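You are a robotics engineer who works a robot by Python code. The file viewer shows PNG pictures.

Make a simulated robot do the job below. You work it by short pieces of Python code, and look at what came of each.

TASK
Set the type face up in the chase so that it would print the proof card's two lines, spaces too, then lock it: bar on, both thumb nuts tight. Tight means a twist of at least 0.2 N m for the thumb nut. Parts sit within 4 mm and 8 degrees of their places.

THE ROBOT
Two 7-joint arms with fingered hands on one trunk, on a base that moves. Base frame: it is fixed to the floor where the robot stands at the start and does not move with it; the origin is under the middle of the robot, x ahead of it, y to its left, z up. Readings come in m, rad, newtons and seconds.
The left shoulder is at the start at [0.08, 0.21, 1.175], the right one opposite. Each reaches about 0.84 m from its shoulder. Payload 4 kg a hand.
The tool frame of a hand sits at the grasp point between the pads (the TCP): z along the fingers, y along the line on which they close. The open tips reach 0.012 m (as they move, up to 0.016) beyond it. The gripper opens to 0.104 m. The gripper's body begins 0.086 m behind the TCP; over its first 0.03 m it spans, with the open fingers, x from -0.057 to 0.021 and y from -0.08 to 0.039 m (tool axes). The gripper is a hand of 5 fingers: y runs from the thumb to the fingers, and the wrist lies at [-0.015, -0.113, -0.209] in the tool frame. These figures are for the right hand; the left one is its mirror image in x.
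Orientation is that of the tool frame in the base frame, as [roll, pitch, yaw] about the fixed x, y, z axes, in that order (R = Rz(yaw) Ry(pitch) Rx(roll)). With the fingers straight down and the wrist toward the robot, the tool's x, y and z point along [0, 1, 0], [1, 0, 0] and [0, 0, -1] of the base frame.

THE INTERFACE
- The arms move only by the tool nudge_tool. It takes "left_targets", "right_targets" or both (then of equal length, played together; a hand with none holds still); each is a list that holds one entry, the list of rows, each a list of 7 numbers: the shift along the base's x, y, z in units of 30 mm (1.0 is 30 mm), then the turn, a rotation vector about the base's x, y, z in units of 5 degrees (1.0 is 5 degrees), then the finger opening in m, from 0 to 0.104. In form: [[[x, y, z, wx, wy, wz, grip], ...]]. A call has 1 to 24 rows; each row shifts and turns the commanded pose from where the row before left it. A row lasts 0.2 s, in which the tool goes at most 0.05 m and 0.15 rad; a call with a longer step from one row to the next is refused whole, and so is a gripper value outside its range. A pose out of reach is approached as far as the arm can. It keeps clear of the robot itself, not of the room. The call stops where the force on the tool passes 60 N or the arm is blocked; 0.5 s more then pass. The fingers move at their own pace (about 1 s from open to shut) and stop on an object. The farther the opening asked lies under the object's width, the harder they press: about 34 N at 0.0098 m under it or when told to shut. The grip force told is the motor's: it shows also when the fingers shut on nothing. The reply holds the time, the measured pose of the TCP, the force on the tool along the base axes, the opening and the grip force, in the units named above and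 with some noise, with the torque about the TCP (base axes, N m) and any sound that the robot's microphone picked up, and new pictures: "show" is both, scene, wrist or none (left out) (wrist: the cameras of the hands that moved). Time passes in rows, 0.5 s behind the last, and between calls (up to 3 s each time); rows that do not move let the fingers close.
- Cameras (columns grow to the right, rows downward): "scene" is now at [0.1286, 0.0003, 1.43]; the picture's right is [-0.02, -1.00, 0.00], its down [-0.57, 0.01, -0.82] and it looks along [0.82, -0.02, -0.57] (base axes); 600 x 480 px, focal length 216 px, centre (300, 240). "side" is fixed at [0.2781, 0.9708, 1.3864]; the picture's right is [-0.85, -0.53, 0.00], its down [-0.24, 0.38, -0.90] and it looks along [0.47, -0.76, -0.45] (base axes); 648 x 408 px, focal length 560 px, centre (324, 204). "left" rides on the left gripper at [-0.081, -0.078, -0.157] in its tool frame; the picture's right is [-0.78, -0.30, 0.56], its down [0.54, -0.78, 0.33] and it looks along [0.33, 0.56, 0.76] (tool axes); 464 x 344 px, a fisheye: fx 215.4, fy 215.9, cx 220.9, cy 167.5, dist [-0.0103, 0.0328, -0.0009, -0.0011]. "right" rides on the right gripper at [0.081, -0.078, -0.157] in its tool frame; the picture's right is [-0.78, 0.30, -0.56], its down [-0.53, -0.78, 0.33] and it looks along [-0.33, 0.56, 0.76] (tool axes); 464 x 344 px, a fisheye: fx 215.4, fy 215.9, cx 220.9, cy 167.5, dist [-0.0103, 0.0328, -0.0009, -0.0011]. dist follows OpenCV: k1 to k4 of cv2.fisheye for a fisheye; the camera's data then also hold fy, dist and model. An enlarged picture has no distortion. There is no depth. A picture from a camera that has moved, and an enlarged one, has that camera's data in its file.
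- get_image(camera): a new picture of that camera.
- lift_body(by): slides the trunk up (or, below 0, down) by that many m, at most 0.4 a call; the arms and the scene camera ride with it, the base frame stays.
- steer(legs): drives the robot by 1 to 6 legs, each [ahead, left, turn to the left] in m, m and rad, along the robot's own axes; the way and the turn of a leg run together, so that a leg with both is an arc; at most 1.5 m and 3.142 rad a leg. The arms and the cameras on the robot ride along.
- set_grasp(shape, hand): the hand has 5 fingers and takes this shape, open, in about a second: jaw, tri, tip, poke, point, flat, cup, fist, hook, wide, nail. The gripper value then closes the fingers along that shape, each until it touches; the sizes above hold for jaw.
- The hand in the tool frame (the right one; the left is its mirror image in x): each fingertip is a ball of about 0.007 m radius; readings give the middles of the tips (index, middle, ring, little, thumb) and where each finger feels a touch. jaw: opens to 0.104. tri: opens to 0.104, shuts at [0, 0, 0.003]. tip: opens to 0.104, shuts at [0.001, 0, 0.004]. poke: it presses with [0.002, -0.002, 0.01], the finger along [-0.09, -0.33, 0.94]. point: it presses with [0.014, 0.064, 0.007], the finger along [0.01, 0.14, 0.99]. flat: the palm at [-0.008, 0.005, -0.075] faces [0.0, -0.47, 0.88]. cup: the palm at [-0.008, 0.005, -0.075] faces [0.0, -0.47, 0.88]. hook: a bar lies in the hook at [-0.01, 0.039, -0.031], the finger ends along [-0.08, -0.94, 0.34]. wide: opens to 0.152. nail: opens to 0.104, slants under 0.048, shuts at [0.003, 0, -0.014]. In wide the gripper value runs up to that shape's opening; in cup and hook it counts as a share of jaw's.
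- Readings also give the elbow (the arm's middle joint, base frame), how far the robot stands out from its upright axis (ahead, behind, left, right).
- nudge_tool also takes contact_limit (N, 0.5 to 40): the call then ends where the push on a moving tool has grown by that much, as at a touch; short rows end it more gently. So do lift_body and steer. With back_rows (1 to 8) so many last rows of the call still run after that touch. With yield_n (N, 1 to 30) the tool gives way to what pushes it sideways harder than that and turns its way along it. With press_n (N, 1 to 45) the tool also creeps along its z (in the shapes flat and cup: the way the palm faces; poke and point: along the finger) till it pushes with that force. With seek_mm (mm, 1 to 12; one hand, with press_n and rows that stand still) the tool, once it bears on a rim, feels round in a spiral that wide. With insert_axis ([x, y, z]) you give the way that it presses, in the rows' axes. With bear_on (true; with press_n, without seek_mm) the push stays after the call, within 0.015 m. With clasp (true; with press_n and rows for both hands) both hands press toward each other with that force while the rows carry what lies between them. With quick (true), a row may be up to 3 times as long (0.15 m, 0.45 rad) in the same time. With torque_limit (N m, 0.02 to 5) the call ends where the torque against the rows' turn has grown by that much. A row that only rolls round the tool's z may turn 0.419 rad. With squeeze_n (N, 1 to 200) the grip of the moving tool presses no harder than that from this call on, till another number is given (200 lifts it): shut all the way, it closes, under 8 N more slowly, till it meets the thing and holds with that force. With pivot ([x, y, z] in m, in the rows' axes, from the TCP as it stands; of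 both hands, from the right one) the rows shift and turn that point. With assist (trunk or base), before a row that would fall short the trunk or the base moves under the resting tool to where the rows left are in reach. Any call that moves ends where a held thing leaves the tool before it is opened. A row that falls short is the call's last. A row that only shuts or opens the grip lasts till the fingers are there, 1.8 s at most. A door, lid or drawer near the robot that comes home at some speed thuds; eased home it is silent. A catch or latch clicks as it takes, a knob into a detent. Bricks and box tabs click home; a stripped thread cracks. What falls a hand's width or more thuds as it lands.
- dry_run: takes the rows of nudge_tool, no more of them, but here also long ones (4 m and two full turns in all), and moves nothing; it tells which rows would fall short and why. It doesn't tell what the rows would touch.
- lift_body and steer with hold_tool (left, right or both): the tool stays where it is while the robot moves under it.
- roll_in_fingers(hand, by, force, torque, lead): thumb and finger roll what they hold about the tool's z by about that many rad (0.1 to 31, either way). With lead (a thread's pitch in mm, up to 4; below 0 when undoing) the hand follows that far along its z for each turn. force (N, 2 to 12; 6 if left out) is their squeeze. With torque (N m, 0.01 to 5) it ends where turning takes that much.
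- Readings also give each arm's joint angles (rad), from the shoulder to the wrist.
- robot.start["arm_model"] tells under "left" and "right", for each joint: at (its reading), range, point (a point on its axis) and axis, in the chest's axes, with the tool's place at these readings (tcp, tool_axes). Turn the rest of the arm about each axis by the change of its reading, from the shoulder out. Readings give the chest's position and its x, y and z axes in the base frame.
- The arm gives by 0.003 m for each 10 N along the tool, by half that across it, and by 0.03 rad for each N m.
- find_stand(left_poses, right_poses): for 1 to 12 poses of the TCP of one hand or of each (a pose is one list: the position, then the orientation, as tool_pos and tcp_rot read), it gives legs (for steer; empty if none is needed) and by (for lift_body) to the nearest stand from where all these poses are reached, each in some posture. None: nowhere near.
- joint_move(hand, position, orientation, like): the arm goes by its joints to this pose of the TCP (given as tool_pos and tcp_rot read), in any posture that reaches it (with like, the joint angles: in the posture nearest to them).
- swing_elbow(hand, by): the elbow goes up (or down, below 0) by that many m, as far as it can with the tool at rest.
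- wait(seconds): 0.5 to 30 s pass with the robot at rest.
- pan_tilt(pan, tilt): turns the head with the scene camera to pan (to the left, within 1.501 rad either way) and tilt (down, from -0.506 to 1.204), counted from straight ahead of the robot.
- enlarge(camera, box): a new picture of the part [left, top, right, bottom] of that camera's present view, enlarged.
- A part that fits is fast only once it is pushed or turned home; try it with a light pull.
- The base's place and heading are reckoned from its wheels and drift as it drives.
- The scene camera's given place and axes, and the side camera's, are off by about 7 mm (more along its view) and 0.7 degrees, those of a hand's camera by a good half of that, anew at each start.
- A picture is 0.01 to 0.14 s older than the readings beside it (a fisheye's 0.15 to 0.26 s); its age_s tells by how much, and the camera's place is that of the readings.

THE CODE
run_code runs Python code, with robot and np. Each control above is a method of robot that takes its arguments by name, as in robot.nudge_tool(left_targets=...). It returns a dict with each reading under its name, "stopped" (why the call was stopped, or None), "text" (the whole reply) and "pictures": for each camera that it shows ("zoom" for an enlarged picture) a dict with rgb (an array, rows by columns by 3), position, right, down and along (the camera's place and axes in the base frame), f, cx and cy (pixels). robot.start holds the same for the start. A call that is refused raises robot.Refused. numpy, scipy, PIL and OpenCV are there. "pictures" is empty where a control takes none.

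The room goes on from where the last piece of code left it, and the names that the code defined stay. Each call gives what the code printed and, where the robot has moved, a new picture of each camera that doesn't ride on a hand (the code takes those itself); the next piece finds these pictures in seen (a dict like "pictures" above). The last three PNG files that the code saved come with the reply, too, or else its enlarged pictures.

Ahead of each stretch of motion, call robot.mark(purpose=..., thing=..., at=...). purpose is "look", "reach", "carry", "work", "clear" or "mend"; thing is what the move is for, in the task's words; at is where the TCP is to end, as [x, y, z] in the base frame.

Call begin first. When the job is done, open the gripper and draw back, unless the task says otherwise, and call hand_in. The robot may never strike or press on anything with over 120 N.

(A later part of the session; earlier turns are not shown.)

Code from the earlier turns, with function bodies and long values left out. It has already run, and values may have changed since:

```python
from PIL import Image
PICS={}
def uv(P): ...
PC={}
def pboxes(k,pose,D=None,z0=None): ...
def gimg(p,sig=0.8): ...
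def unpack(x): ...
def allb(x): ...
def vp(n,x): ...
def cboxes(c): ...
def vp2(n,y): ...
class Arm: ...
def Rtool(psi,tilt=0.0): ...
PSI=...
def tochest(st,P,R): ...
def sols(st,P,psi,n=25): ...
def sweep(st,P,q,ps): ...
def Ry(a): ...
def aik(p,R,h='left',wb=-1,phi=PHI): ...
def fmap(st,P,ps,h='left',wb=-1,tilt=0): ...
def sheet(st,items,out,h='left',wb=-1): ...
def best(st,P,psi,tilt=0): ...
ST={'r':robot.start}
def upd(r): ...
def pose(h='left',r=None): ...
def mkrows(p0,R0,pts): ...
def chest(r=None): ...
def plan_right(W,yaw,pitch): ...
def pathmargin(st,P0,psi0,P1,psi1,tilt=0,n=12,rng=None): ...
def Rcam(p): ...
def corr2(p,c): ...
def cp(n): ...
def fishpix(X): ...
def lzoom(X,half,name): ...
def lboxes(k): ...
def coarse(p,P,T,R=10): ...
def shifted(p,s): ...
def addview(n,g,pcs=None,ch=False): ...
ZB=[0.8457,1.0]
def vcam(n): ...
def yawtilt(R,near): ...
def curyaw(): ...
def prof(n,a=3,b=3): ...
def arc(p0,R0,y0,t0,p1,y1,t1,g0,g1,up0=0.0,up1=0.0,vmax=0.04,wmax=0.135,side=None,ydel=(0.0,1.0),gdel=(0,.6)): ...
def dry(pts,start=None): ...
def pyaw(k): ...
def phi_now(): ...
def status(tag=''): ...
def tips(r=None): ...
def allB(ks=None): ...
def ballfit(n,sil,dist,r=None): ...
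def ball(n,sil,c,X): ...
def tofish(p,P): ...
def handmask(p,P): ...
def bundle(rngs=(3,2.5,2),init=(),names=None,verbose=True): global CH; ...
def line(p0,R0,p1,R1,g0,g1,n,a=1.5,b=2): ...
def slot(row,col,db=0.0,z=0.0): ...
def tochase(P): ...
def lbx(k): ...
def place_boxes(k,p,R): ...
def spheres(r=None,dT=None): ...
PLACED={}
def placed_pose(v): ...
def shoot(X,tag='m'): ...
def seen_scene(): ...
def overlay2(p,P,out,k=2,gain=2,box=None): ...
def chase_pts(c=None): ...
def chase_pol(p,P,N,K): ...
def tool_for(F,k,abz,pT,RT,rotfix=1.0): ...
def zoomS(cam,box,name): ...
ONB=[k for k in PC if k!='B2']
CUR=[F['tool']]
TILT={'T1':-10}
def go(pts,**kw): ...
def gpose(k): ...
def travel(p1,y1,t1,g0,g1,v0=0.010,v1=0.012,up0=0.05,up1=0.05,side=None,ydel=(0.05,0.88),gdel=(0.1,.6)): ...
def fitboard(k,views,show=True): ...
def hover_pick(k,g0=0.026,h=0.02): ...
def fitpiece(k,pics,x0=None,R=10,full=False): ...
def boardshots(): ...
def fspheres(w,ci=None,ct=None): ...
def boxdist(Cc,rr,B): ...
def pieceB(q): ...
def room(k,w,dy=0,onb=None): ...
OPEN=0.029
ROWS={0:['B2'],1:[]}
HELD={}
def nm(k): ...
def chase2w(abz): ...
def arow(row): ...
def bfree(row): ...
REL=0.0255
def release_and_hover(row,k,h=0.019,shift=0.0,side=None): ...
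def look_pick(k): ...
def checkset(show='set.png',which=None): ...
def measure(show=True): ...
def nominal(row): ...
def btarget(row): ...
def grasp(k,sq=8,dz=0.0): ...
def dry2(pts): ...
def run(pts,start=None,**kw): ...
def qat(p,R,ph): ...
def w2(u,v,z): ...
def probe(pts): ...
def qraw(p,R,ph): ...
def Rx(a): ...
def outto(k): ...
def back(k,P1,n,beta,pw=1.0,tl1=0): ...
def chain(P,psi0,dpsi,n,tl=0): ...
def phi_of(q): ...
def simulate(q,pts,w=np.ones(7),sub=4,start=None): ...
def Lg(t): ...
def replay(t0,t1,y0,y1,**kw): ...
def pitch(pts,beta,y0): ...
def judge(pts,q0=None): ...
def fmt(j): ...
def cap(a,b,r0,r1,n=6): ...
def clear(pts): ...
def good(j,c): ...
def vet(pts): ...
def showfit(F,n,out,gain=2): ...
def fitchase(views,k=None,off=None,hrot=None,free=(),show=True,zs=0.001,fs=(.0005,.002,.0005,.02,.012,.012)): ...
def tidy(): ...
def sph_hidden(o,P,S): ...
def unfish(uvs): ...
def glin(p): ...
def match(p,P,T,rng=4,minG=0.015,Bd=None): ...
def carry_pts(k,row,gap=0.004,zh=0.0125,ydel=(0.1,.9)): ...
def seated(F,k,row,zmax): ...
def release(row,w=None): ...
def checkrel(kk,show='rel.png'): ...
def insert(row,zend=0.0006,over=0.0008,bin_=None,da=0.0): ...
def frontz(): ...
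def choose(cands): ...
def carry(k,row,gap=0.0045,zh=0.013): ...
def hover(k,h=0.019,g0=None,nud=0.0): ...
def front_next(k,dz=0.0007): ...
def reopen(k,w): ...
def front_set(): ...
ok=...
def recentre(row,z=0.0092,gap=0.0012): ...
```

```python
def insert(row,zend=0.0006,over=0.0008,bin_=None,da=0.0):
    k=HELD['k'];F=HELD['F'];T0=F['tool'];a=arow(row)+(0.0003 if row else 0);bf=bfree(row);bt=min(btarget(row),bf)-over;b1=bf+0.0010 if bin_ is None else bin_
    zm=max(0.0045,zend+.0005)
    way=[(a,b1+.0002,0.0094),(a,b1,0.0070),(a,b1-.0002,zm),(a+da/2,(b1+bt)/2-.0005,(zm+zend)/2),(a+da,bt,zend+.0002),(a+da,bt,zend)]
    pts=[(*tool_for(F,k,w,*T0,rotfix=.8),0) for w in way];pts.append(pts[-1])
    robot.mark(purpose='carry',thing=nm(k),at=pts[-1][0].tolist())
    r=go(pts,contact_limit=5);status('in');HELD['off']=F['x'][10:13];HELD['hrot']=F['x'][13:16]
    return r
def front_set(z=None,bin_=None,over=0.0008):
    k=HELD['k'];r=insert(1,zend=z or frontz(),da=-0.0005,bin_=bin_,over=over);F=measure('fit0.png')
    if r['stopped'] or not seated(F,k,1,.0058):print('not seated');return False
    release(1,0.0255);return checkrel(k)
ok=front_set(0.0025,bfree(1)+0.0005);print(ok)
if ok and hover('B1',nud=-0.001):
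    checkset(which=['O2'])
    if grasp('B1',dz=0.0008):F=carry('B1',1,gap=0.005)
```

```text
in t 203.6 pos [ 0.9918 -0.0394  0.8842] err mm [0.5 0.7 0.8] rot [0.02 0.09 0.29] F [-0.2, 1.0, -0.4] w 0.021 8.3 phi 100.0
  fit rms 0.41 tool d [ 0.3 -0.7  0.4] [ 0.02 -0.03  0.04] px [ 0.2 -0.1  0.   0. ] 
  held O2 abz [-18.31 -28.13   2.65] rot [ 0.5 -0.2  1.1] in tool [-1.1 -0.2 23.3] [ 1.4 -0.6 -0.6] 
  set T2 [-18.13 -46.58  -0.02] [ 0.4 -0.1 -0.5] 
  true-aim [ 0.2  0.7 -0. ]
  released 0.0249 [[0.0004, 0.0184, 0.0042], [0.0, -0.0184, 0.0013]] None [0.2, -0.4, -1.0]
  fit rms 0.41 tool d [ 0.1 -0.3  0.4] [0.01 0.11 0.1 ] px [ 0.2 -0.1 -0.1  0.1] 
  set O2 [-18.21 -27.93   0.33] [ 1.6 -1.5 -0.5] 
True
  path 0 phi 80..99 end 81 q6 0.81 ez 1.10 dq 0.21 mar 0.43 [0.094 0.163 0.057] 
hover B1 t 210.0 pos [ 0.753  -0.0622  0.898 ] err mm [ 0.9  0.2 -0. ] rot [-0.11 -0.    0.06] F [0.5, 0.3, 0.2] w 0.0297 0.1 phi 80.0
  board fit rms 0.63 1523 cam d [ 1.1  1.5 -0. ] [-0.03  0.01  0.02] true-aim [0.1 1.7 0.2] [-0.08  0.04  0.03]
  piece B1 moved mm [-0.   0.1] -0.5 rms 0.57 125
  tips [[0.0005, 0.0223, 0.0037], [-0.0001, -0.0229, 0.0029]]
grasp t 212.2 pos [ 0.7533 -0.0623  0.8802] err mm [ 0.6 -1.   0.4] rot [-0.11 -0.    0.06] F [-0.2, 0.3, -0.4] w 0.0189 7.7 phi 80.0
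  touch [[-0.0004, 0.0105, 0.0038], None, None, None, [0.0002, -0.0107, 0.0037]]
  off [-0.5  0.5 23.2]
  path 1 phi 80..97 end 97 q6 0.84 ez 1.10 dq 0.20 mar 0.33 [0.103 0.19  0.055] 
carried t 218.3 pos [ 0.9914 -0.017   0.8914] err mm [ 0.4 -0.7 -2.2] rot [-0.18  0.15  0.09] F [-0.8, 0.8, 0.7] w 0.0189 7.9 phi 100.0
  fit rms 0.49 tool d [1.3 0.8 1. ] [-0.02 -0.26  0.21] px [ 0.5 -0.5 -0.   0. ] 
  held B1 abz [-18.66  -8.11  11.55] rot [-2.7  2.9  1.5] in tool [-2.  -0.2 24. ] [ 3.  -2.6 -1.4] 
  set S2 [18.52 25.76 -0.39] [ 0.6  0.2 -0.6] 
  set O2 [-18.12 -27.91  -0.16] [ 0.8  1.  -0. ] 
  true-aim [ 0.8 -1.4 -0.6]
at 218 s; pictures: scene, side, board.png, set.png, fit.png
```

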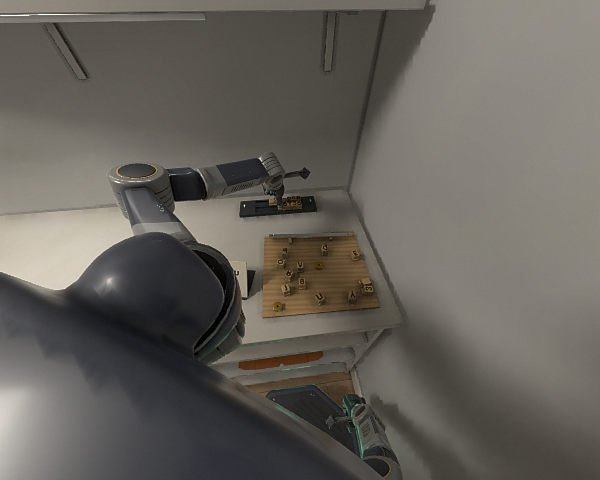

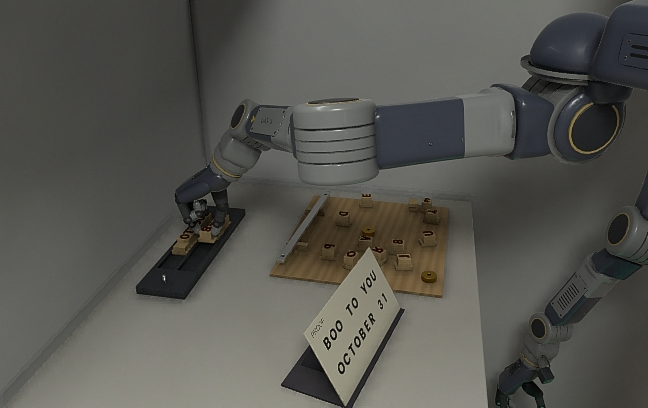

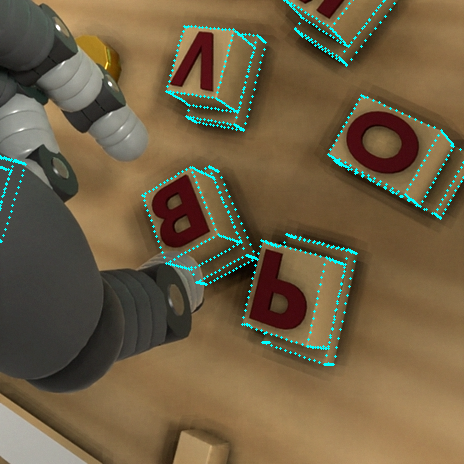

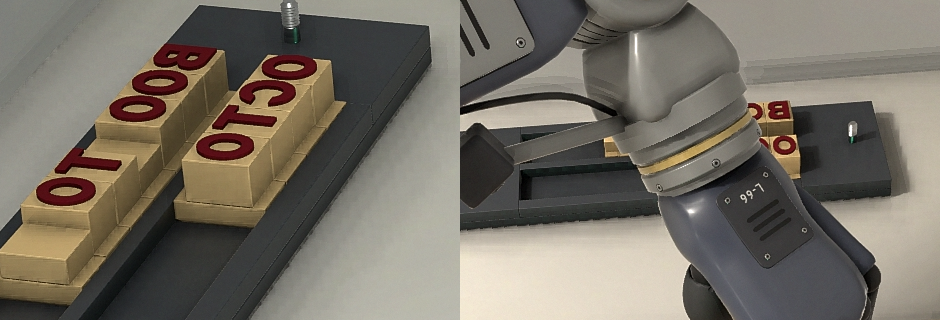

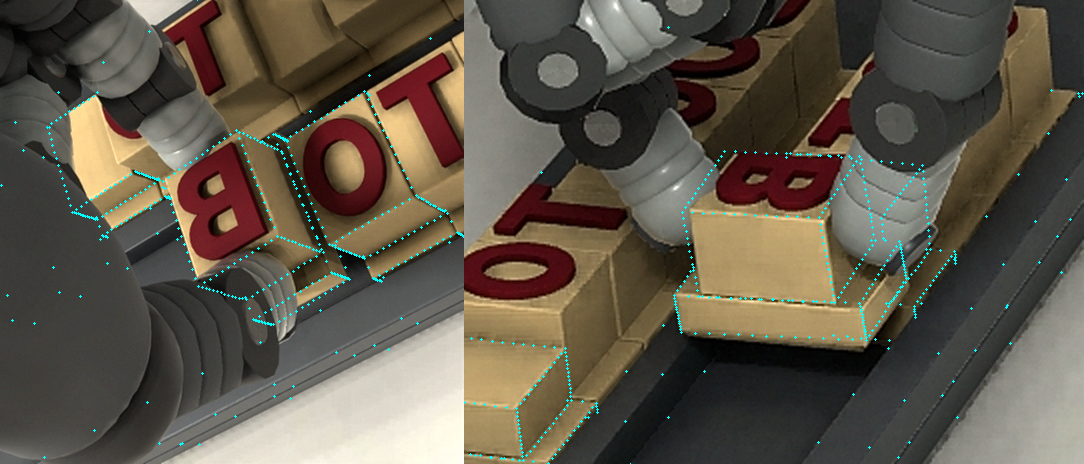

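```python
import inspect
F=measure()
print(PC,PSI,TILT,ONB,ROWS)
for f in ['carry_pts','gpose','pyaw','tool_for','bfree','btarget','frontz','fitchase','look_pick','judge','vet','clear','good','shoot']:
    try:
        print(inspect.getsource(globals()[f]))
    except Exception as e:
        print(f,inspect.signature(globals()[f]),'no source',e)
```

```text
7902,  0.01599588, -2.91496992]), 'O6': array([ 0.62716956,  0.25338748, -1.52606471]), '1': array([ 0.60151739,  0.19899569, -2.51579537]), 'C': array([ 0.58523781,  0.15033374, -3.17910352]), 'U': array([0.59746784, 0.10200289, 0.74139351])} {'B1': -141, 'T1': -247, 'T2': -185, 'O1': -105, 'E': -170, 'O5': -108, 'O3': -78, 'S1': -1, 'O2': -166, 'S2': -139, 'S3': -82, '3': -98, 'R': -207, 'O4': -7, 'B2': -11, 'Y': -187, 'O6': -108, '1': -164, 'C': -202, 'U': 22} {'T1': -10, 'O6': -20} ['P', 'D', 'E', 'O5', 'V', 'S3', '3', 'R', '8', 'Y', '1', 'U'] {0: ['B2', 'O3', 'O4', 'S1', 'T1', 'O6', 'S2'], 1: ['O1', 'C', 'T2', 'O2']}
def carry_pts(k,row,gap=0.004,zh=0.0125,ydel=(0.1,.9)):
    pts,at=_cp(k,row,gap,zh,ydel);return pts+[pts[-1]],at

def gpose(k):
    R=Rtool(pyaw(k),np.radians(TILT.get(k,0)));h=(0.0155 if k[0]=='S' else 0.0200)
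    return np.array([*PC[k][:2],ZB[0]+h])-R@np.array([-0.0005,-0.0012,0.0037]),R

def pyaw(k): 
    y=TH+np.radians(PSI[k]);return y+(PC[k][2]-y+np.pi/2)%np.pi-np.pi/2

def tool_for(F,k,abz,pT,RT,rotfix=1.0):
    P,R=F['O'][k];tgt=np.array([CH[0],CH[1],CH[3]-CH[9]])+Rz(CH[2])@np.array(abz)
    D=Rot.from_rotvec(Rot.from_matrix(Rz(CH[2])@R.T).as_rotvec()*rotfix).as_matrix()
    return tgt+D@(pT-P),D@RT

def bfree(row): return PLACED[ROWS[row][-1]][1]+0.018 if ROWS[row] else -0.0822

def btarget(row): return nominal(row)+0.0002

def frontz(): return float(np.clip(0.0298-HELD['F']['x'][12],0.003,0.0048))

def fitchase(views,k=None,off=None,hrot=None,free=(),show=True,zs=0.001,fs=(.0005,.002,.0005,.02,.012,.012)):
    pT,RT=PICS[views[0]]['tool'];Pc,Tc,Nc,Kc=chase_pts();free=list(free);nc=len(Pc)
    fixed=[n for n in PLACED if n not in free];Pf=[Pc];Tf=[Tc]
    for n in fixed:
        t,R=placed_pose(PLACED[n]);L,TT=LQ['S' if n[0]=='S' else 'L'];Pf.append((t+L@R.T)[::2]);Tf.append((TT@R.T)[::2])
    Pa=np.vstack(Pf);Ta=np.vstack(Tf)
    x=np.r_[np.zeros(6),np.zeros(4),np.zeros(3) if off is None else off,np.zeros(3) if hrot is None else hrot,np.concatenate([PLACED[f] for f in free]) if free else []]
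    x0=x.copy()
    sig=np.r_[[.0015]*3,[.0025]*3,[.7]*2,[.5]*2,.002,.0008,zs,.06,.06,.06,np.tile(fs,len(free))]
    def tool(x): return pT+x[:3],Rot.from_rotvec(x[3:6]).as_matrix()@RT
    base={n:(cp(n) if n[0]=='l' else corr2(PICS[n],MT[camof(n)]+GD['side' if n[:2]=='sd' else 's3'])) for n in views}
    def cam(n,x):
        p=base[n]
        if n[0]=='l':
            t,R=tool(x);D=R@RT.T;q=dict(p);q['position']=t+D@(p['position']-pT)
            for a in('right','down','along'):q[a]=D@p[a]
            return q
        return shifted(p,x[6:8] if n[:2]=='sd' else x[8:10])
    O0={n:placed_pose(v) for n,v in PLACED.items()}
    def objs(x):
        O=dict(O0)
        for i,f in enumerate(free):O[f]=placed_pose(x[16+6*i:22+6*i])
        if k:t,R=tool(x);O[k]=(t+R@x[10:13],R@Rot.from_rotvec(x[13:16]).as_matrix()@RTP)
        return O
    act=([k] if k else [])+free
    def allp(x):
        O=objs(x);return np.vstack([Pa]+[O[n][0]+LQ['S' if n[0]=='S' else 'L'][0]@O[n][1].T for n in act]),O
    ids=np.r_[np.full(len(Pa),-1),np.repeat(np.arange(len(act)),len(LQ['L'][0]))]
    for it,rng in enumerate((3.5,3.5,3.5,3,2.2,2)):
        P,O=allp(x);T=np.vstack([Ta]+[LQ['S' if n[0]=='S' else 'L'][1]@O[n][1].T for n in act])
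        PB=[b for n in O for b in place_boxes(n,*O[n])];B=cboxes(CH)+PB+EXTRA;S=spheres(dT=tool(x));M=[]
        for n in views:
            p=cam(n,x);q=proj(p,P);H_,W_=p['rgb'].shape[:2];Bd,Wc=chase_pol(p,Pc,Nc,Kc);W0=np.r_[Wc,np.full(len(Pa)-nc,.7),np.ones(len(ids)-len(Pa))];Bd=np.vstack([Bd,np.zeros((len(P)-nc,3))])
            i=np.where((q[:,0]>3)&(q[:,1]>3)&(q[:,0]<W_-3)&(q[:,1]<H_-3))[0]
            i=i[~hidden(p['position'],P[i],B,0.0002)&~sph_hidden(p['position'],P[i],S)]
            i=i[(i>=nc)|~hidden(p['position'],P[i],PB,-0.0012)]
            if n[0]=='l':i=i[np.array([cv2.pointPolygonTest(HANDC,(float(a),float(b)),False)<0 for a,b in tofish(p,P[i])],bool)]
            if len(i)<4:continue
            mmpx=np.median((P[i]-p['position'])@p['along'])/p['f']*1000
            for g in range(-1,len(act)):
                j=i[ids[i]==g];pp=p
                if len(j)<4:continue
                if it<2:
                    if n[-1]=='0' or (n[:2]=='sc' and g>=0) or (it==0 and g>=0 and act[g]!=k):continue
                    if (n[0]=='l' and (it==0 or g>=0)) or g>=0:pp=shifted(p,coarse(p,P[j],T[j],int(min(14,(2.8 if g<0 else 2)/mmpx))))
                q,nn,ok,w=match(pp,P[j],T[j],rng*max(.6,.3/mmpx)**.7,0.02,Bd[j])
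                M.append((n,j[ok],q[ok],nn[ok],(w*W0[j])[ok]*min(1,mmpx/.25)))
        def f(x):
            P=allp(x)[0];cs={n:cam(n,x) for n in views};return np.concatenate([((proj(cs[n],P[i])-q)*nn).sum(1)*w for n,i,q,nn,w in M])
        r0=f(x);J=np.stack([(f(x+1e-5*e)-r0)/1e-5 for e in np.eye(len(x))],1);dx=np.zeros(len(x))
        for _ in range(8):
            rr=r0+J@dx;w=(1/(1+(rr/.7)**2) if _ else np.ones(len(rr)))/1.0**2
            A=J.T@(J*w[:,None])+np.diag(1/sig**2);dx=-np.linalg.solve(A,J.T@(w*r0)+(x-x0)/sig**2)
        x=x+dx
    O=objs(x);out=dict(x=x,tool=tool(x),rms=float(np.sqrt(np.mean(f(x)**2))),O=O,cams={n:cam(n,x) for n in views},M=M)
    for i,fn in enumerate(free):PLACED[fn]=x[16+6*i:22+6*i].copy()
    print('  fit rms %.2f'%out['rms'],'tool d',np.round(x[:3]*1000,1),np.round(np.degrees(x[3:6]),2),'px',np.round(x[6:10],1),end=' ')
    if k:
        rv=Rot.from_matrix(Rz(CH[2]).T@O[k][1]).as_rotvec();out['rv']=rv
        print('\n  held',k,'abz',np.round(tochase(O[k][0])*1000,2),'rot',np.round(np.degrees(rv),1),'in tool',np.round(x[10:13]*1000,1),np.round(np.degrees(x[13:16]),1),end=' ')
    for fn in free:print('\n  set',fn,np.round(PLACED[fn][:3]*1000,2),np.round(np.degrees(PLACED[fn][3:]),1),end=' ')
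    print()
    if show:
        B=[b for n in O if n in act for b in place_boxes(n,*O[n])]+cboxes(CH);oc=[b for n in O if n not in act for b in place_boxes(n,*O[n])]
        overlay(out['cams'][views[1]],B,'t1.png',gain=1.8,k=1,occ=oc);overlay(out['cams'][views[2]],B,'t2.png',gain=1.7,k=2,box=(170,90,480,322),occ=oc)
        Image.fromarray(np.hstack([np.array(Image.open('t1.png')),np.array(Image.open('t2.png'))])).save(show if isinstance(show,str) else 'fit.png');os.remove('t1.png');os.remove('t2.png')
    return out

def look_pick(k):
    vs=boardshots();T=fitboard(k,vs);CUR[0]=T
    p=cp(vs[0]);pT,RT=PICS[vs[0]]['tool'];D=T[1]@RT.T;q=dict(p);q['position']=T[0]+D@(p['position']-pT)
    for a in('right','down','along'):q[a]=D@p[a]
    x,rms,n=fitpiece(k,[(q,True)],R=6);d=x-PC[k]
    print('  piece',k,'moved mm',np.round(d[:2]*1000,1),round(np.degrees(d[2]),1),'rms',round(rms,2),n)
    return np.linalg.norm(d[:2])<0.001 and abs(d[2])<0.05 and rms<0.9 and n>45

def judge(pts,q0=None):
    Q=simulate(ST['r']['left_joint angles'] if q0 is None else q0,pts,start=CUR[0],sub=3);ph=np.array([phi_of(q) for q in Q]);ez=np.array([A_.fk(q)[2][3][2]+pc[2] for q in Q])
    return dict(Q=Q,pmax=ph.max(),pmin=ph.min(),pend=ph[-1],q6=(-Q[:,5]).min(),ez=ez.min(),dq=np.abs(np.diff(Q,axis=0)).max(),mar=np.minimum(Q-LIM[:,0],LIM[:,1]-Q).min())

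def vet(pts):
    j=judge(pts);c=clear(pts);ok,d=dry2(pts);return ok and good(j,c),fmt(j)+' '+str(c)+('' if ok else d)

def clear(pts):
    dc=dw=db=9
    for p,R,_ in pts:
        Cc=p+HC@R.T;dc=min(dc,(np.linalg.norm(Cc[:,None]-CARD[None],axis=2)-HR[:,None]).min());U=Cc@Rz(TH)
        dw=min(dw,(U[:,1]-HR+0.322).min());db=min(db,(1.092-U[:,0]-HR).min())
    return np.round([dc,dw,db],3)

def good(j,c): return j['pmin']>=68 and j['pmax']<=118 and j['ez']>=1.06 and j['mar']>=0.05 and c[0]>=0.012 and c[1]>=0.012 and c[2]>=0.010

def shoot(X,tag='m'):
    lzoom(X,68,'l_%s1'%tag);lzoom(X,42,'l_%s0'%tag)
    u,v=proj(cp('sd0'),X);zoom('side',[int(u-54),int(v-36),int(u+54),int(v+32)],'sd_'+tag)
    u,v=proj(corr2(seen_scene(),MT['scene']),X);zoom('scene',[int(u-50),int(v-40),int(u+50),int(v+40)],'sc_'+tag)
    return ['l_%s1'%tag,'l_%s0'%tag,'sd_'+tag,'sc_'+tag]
at 218 s; pictures: fit.png
```

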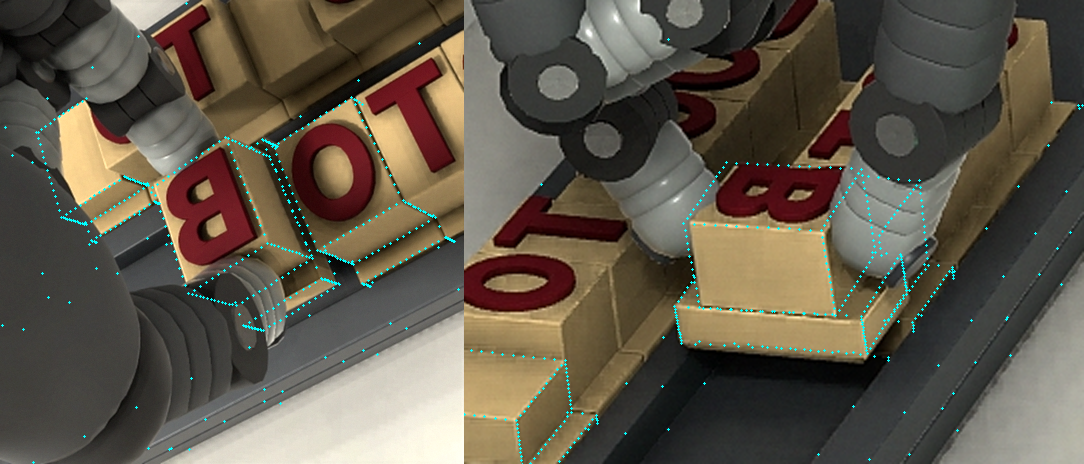

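```python
F=HELD['F'];print(F['rms'],np.round(tochase(F['O']['B1'][0])*1000,2),np.round(np.degrees(F['rv']),1),np.round(F['x'][10:13]*1000,1),np.round(np.degrees(F['x'][13:16]),1),frontz(),bfree(1),btarget(1))
print({k:np.round(v[:3]*1000,1) for k,v in PLACED.items()})
big_=PICS['sd_m']['rgb'];Image.fromarray(np.clip(big_*1.6,0,255).astype(np.uint8)).resize((1296,816),Image.LANCZOS).save('v.png')
```

```text
0.4946267348583217 [-18.7   -8.13  11.62] [-2.9  2.1  1.6] [-2.1 -0.2 24.1] [ 2.3 -2.8 -1.5] 0.0048 -0.009912952745448834 -0.010100000000000003
{'B2': array([ 18.2, -82.3,   0. ]), 'O3': array([ 18.5, -64.3,   0. ]), 'O4': array([ 18.5, -46.3,   0. ]), 'S1': array([ 18.6, -28.3,   0. ]), 'T1': array([ 18.4, -10.3,   0. ]), 'O6': array([18.6,  7.7,  0. ]), 'S2': array([18.3, 25.5,  0. ]), 'O1': array([-18.4, -82.3,   0. ]), 'C': array([-18. , -64.3,   0. ]), 'T2': array([-18.1, -46.3,   0. ]), 'O2': array([-18.2, -27.9,   0. ])}
at 218 s; pictures: v.png
```

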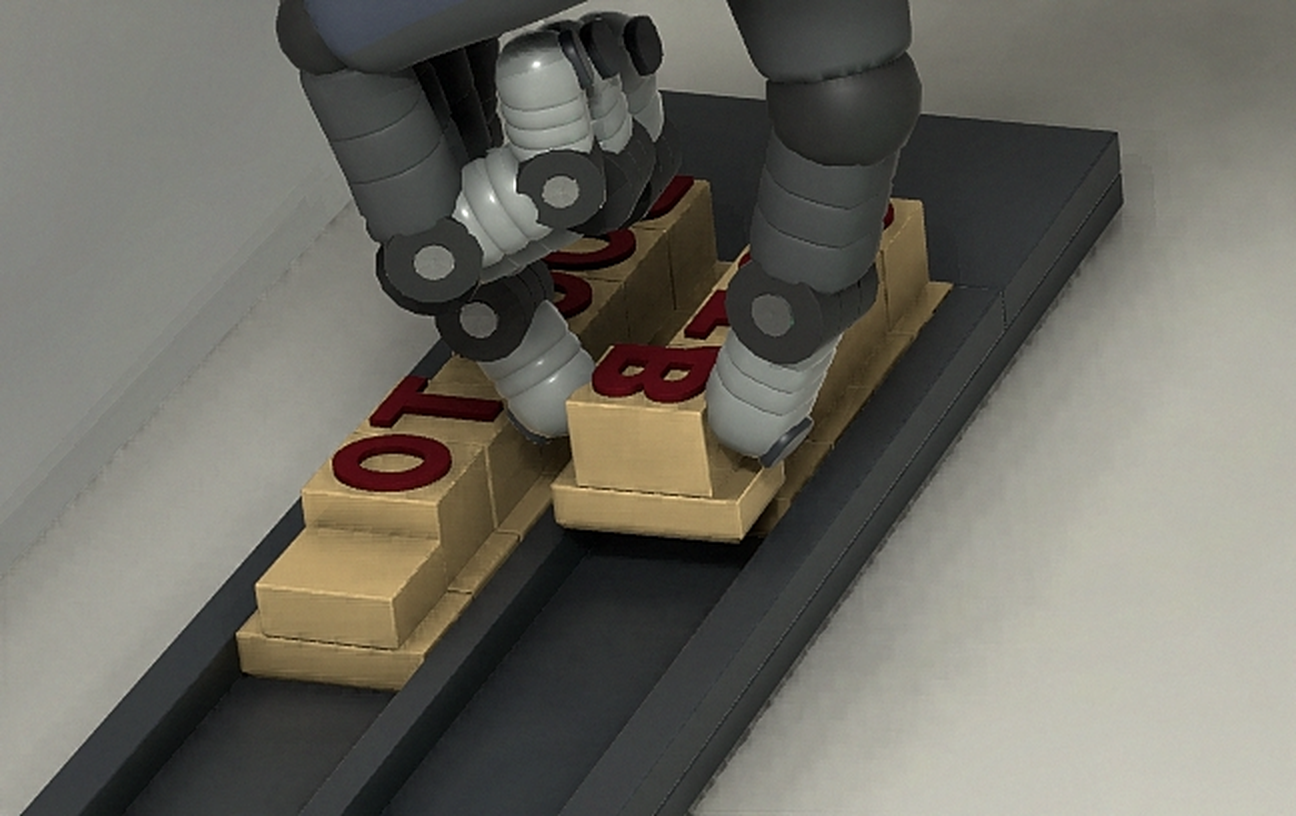

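```python
ok=front_set();print(ok)
```

```text
in t 220.7 pos [ 0.9907 -0.0212  0.8875] err mm [-0.5  0.1  1.2] rot [-0.45  0.52 -0.08] F [-0.1, 1.4, 0.9] w 0.0188 8.2 phi 100.0
  fit rms 0.41 tool d [ 0.7 -0.6 -0.3] [-0.07 -0.08  0.06] px [ 0.2 -0.4 -0.1 -0. ] 
  held B1 abz [-18.25  -9.67   4.81] rot [ 2.5 -0.8  0.7] in tool [-1.1  0.8 24.1] [ 0.6  0.5 -2. ] 
  set S2 [18.44 25.67 -0.39] [ 0.5  0.2 -0.4] 
  set O2 [-18.26 -28.15   0.29] [ 0.3  1.  -0.2] 
  true-aim [-0.7  0.1 -0. ]
  released 0.026 [[0.0002, 0.0194, 0.0034], [-0.0008, -0.0196, 0.003]] None [0.1, -0.1, -0.1]
  fit rms 0.39 tool d [ 0.5  0.5 -0.4] [-0.22 -0.02  0.15] px [ 0.  -0.1 -0.1  0.1] 
  set B1 [-18.42  -9.05  -0.09] [ 0.5  2.  -0. ] 
True
at 222 s; pictures: scene, side, fit0.png, rel.png
```

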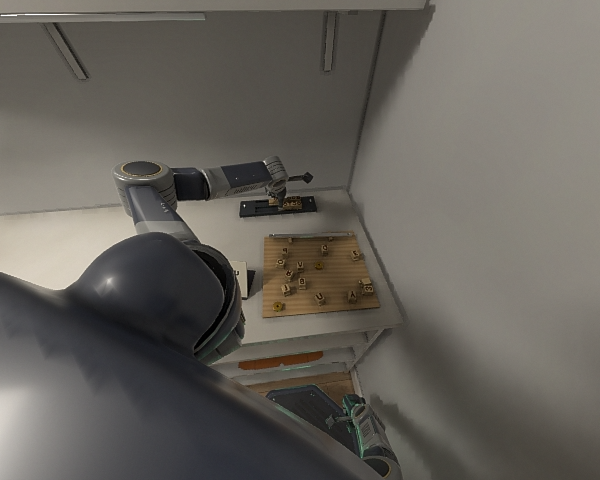

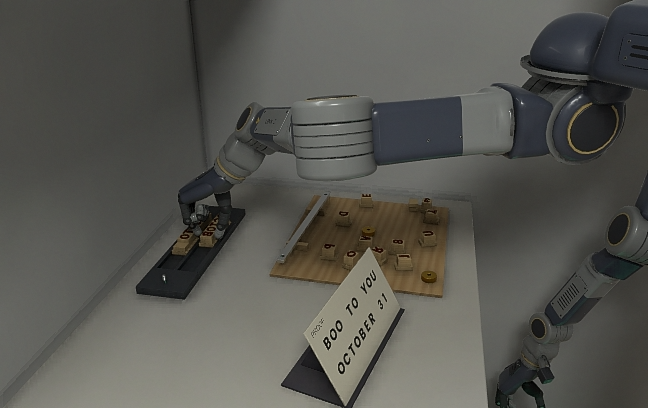

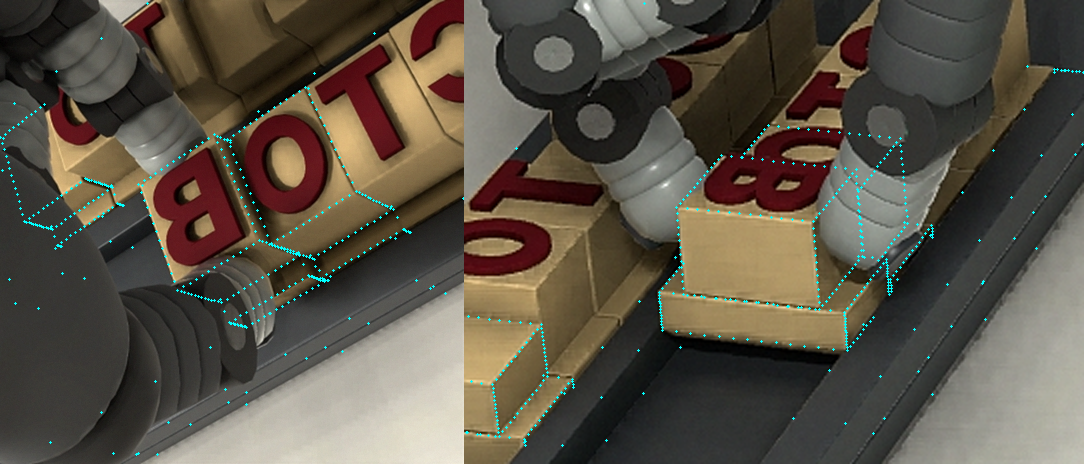

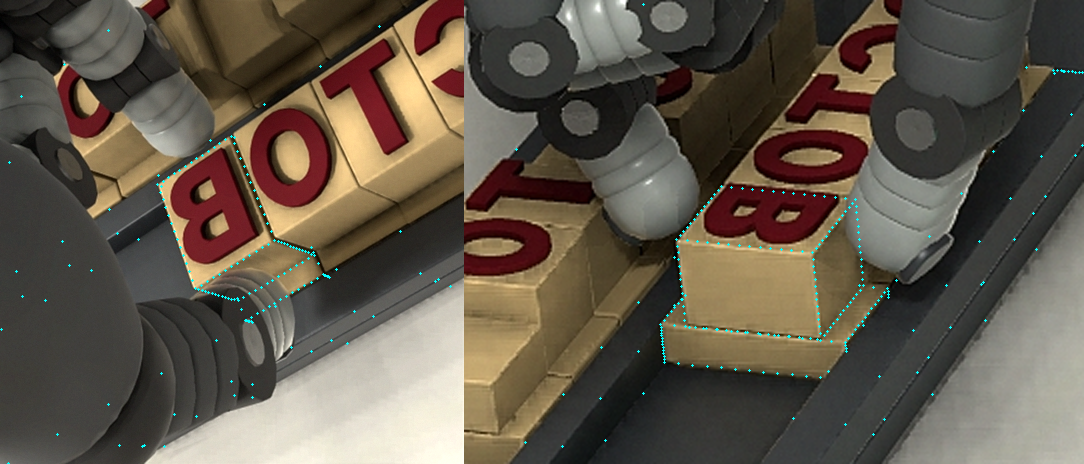

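```python
for k in ['E','R','S3','Y','O5','U','3','1']:
    print(k,np.round(uv(np.r_[PC[k][:2],0])[:2],3),PSI[k])
z=np.array([0,0,1.])
def hover_cands(k,h=.019,g0=None,nud=0.):
    p1,R1=gpose(k);tl=np.radians(TILT.get(k,0));g0=g0 or REL;C_=[]
    for yd in((0.05,0.88),(0.1,.95),(.08,.8),(.05,.7)):
        pts=travel(p1+z*(h+.010),pyaw(k),tl,g0,g0,v0=.012,v1=0,up1=0.025,ydel=yd)
        C_.append([(p,R,g0 if i<3 else OPEN) for i,(p,R,g) in enumerate(pts)]+[(p1+z*(h+d),R1,OPEN) for d in(.002,0,0,0)]+[(p1,R1,OPEN)])
    return C_
for k in ['E','R','U']:
  for t in(-20,-10,0,10,20):
    TILT[k]=t;pts=hover_cands(k)[0];j=judge(pts);c=clear(pts[::2]+pts[-1:]);print(k,t,good(j,c),fmt(j),c)
  TILT.pop(k)
```

```text
E [ 0.731 -0.246] -170
R [ 0.679 -0.032] -207
S3 [ 0.633 -0.252] -82
Y [ 0.593 -0.199] -187
O5 [ 0.723 -0.008] -108
U [ 0.596 -0.108] 22
3 [ 0.606 -0.248] -98
1 [ 0.633 -0.019] -164
E -20 False phi 79..103 end 103 q6 0.82 ez 1.13 dq 0.21 mar 0.03 [ 0.207 -0.045  0.056]
E -10 False phi 80..101 end 84 q6 0.81 ez 1.12 dq 0.20 mar 0.14 [ 0.202 -0.01   0.056]
E 0 True phi 80..101 end 82 q6 0.81 ez 1.11 dq 0.19 mar 0.28 [0.19  0.015 0.056]
E 10 True phi 80..101 end 80 q6 0.80 ez 1.10 dq 0.19 mar 0.41 [0.174 0.025 0.056]
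E 20 True phi 78..101 end 78 q6 0.78 ez 1.09 dq 0.18 mar 0.52 [0.156 0.034 0.056]
R -20 False phi 80..101 end 98 q6 0.80 ez 1.13 dq 0.24 mar 0.03 [0.096 0.107 0.056]
R -10 False phi 81..101 end 91 q6 0.80 ez 1.13 dq 0.23 mar 0.03 [0.092 0.138 0.056]
R 0 False phi 81..101 end 86 q6 0.79 ez 1.12 dq 0.22 mar 0.04 [0.085 0.171 0.056]
R 10 True phi 80..101 end 83 q6 0.79 ez 1.11 dq 0.22 mar 0.07 [0.069 0.18  0.056]
R 20 True phi 80..101 end 81 q6 0.77 ez 1.10 dq 0.21 mar 0.09 [0.053 0.18  0.056]
U -20 False phi 81..101 end 81 q6 0.97 ez 1.09 dq 0.36 mar -0.02 [0.096 0.136 0.056]
U -10 False phi 89..101 end 89 q6 0.97 ez 1.13 dq 0.28 mar 0.01 [0.104 0.104 0.056]
U 0 False phi 95..102 end 97 q6 0.97 ez 1.17 dq 0.23 mar 0.03 [0.111 0.073 0.056]
U 10 False phi 100..104 end 100 q6 0.97 ez 1.17 dq 0.19 mar 0.03 [0.12  0.045 0.056]
U 20 False phi 101..105 end 104 q6 0.97 ez 1.17 dq 0.17 mar 0.03 [0.129 0.02  0.056]
at 222 s; pictures: none, as the robot has not moved
```

```python
def predict(k,row,t,show=True):
    old=TILT.get(k);TILT[k]=t;cur=CUR[0];hd=dict(HELD);yw=ST['yaw']
    pts=hover_cands(k)[0];j=judge(pts);c=clear(pts[::2]+pts[-1:]);s='%s tilt %d hover %s %s %s'%(k,t,good(j,c),fmt(j),c)
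    p1,R1=gpose(k);CUR[0]=(p1,R1);ST['yaw']=pyaw(k);HELD['off']=R1.T@(np.r_[PC[k][:2],ZB[0]+.0013]-p1)
    try:
        for yd in((0.1,.9),(0.08,.7)):
            p2=carry_pts(k,row,.0045,.013,ydel=yd)[0];j2=judge(p2,q0=j['Q'][-1]);c2=clear(p2[::2]+p2[-1:]);s+='\n     carry %s %s %s'%(good(j2,c2),fmt(j2),c2)
    finally:
        CUR[0]=cur;HELD.clear();HELD.update(hd);ST['yaw']=yw
        if old is None:TILT.pop(k)
        else:TILT[k]=old
    print(s)
for t in(0,5,10):predict('E',1,t)
for t in(5,10):predict('R',1,t)
```

```text
E tilt 0 hover True phi 80..101 end 82 q6 0.81 ez 1.11 dq 0.19 mar 0.28 [0.19  0.015 0.056]
     carry True phi 80..104 end 104 q6 0.81 ez 1.11 dq 0.18 mar 0.29 [0.187 0.015 0.053]
     carry True phi 80..102 end 101 q6 0.81 ez 1.11 dq 0.20 mar 0.30 [0.194 0.015 0.053]
E tilt 5 hover True phi 80..101 end 81 q6 0.80 ez 1.11 dq 0.19 mar 0.35 [0.182 0.02  0.056]
     carry True phi 80..103 end 103 q6 0.81 ez 1.11 dq 0.18 mar 0.36 [0.176 0.02  0.053]
     carry True phi 80..101 end 100 q6 0.82 ez 1.11 dq 0.20 mar 0.37 [0.189 0.02  0.053]
E tilt 10 hover True phi 80..101 end 80 q6 0.80 ez 1.10 dq 0.19 mar 0.41 [0.174 0.025 0.056]
     carry True phi 79..101 end 101 q6 0.81 ez 1.10 dq 0.18 mar 0.42 [0.163 0.025 0.053]
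     carry True phi 79..99 end 98 q6 0.81 ez 1.10 dq 0.21 mar 0.44 [0.177 0.025 0.053]
R tilt 5 hover True phi 81..101 end 84 q6 0.79 ez 1.11 dq 0.22 mar 0.05 [0.077 0.18  0.056]
     carry True phi 80..102 end 102 q6 0.80 ez 1.11 dq 0.22 mar 0.06 [0.08  0.188 0.053]
     carry True phi 80..94 end 94 q6 0.85 ez 1.11 dq 0.21 mar 0.07 [0.08  0.188 0.053]
R tilt 10 hover True phi 80..101 end 83 q6 0.79 ez 1.11 dq 0.22 mar 0.07 [0.069 0.18  0.056]
     carry True phi 79..99 end 99 q6 0.81 ez 1.11 dq 0.22 mar 0.07 [0.072 0.178 0.053]
     carry True phi 79..91 end 91 q6 0.86 ez 1.11 dq 0.22 mar 0.09 [0.072 0.178 0.053]
at 222 s; pictures: none, as the robot has not moved
```

```python
TILT['E']=5;TILT['R']=10
ok=hover('E',nud=-0.001);print(ok)
```

```text
path 0 phi 80..101 end 81 q6 0.80 ez 1.11 dq 0.19 mar 0.35 [0.182 0.02  0.057] 
hover E t 228.8 pos [ 0.729  -0.2464  0.8988] err mm [-0.4 -0.7  0.7] rot [ 0.04 -0.15 -0.3 ] F [-0.4, 0.7, -0.4] w 0.0293 0.1 phi 84.0
  board fit rms 0.76 620 cam d [0.6 1.6 0.3] [-0.   -0.    0.06] true-aim [0.1 0.8 0.1] [-0.08 -0.22 -0.18]
  piece E moved mm [-0. -0.] -1.4 rms 0.67 137
True
at 229 s; pictures: scene, side, board.png
```

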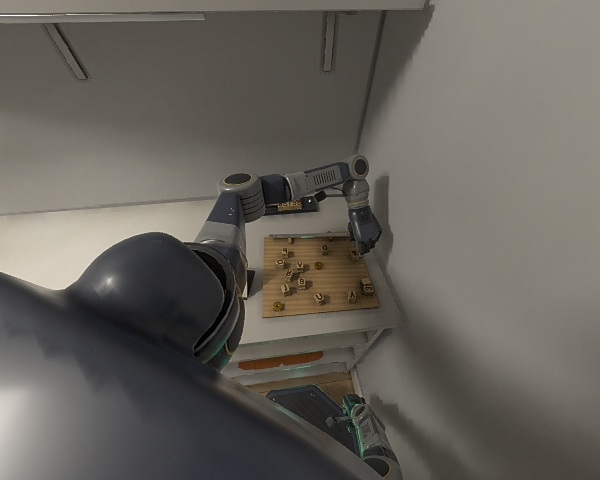

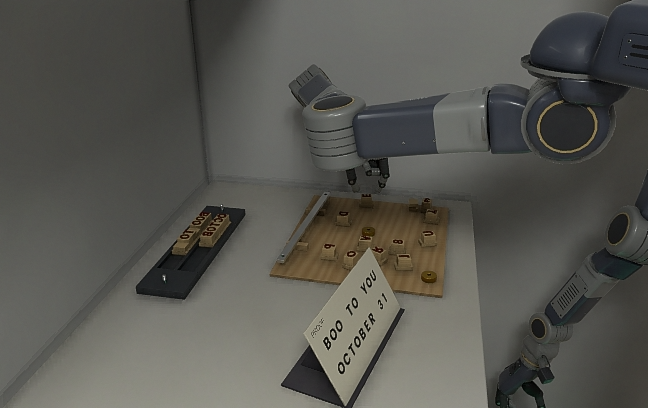

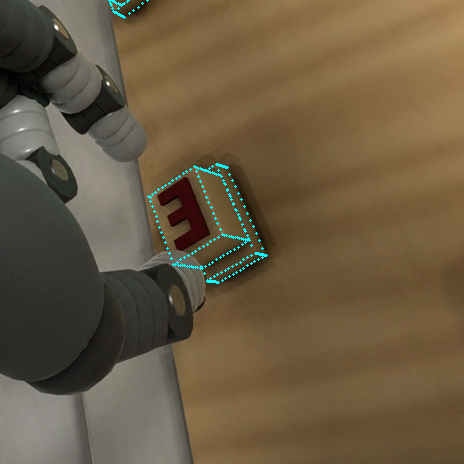

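```python
if grasp('E',dz=0.0007):
    F=carry('E',1,gap=0.0045,zh=0.013)
```

```text
tips [[0.0002, 0.0215, 0.004], [0.0007, -0.0219, 0.0029]]
grasp t 231.1 pos [ 0.7306 -0.2463  0.8803] err mm [-0.1 -0.8  0.5] rot [-0.07 -0.08  0.27] F [-0.2, 0.7, 0.9] w 0.0189 7.6 phi 80.0
  touch [[-0.0006, 0.0095, 0.0045], None, None, None, [-0.0002, -0.012, 0.0033]]
  off [-2.2  0.  23. ]
  path 4 phi 80..98 end 98 q6 0.80 ez 1.11 dq 0.23 mar 0.38 [0.2   0.021 0.054] 
carried t 239.5 pos [0.9908 0.0021 0.8934] err mm [-0.8 -0.1 -0.1] rot [-0.35  0.09  0.16] F [-0.3, -0.3, 0.1] w 0.0176 8.1 phi 100.0
  fit rms 0.39 tool d [ 0.7 -1.4  1.1] [ 0.02 -0.21  0.22] px [ 0.4 -0.5  0.   0.1] 
  held E abz [-20.12  11.27  11.75] rot [-0.9  1.3  1. ] in tool [-3.  -0.2 23.9] [ 1.3 -5.7 -0.6] 
  set S2 [18.29 26.09 -0.17] [ 0.1  0.2 -0.3] 
  set B1 [-18.27  -9.49  -0.34] [-0.2 -0.1  0.3] 
  true-aim [-1.  -1.9 -0.3]
at 240 s; pictures: scene, side, fit.png
```

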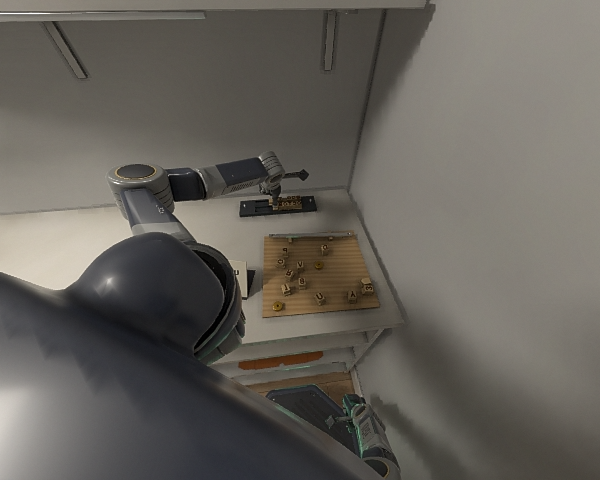

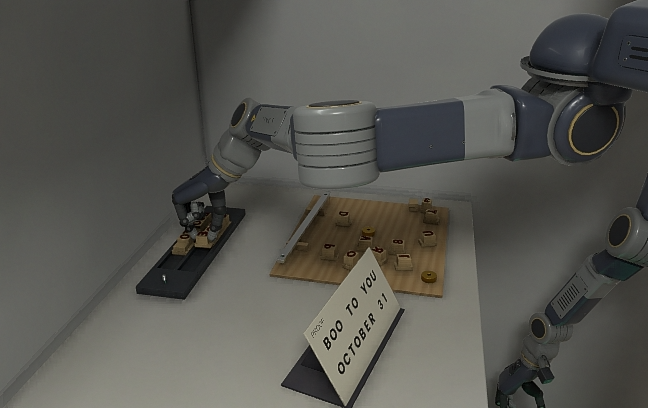

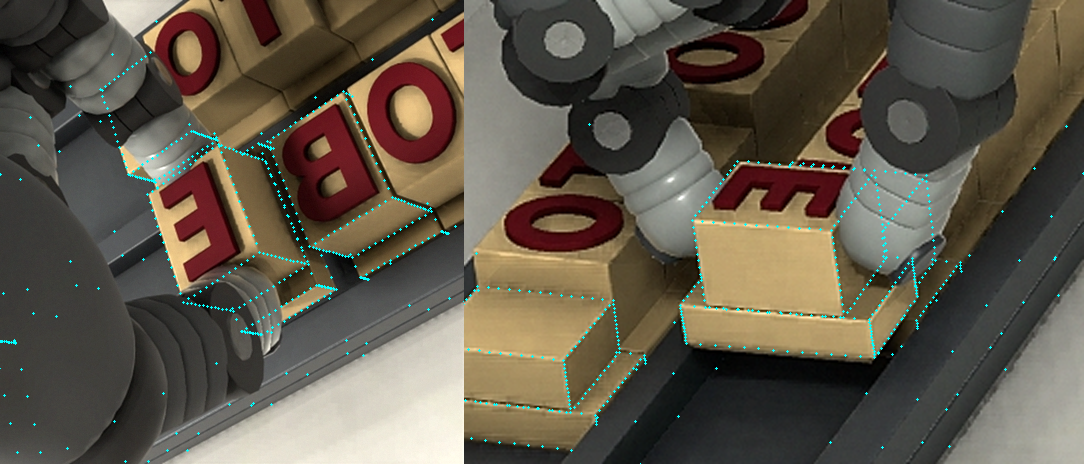

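```python
ok=front_set();print(ok)
```

```text
in t 241.1 pos [ 0.9915 -0.0026  0.8863] err mm [-0.3  1.4  0. ] rot [ 0.05  0.04 -0.1 ] F [1.2, 1.0, -0.1] w 0.0176 7.8 phi 100.0
  fit rms 0.41 tool d [ 1.3  1.1 -0.1] [-0.02 -0.19  0.13] px [ 0.5 -0.6  0.  -0. ] 
  held E abz [-18.17   8.06   4.59] rot [0.6 0.2 0.7] in tool [-2.6 -0.5 24.1] [ 1.3 -4.9 -1.2] 
  set S2 [18.24 26.12 -0.17] [ 0.1  0.1 -0.3] 
  set B1 [-18.5  -10.4    0.11] [-0.8  0.1  0.1] 
  true-aim [ 0.3  0.7 -0.1]
  released 0.0264 [[-0.0007, 0.0185, 0.0041], [-0.0006, -0.0204, 0.0023]] [[-0.0018, 0.0267, 0.0052], None, None, None, None] [-1.5, -1.0, 0.9]
  fit rms 0.35 tool d [ 0.3 -0.4 -0.1] [-0.05  0.04  0.15] px [ 0.2 -0.4 -0.   0.1] 
  set E [-18.25   8.55  -0.13] [ 1.3  1.5 -0.1] 
True
at 243 s; pictures: scene, side, fit0.png, rel.png
```

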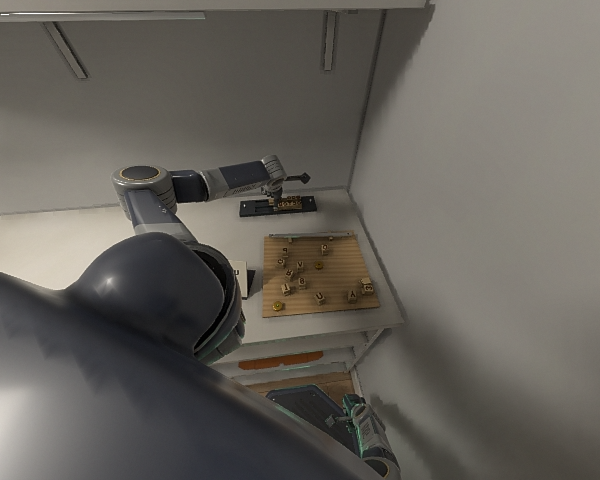

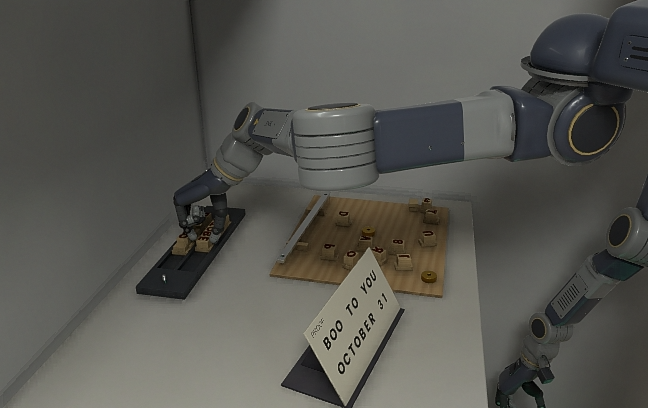

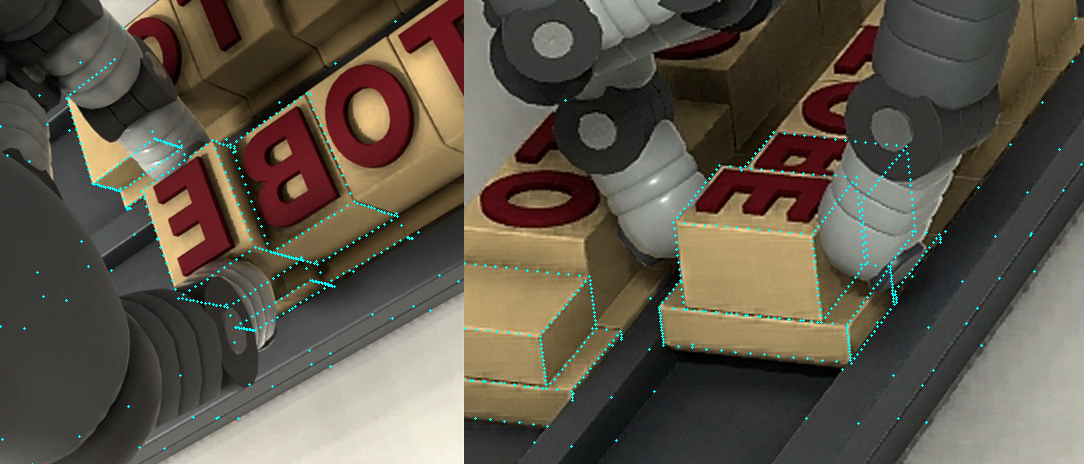

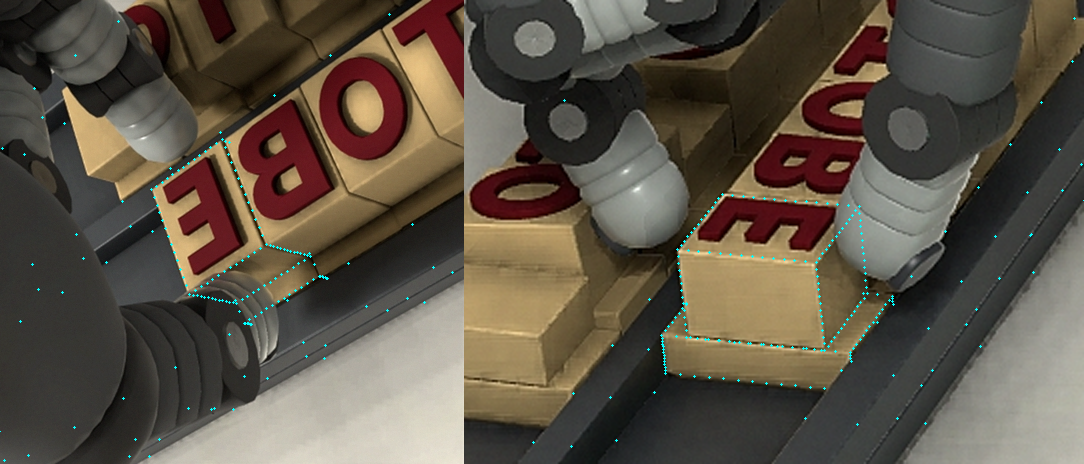

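```python
ok=hover('R',nud=-0.0012);print(ok);checkset(which=['O6'])
```

```text
path 0 phi 79..99 end 83 q6 0.81 ez 1.11 dq 0.21 mar 0.06 [0.069 0.186 0.056] 
hover R t 250.9 pos [ 0.6785 -0.029   0.8988] err mm [-0.2  1.9  0.7] rot [ 0.03 -0.49 -0.15] F [0.0, 0.0, -0.4] w 0.0287 0.1 phi 96.00000000000001
  board fit rms 0.74 1098 cam d [2.5 1.9 0.7] [-0.04  0.01 -0.08] true-aim [0.9 3.3 0.5] [ 0.02 -0.22 -0.24]
  piece R moved mm [-0.2 -0.4] -0.1 rms 0.59 145
True
at 251 s; pictures: scene, side, board.png, set.png
```

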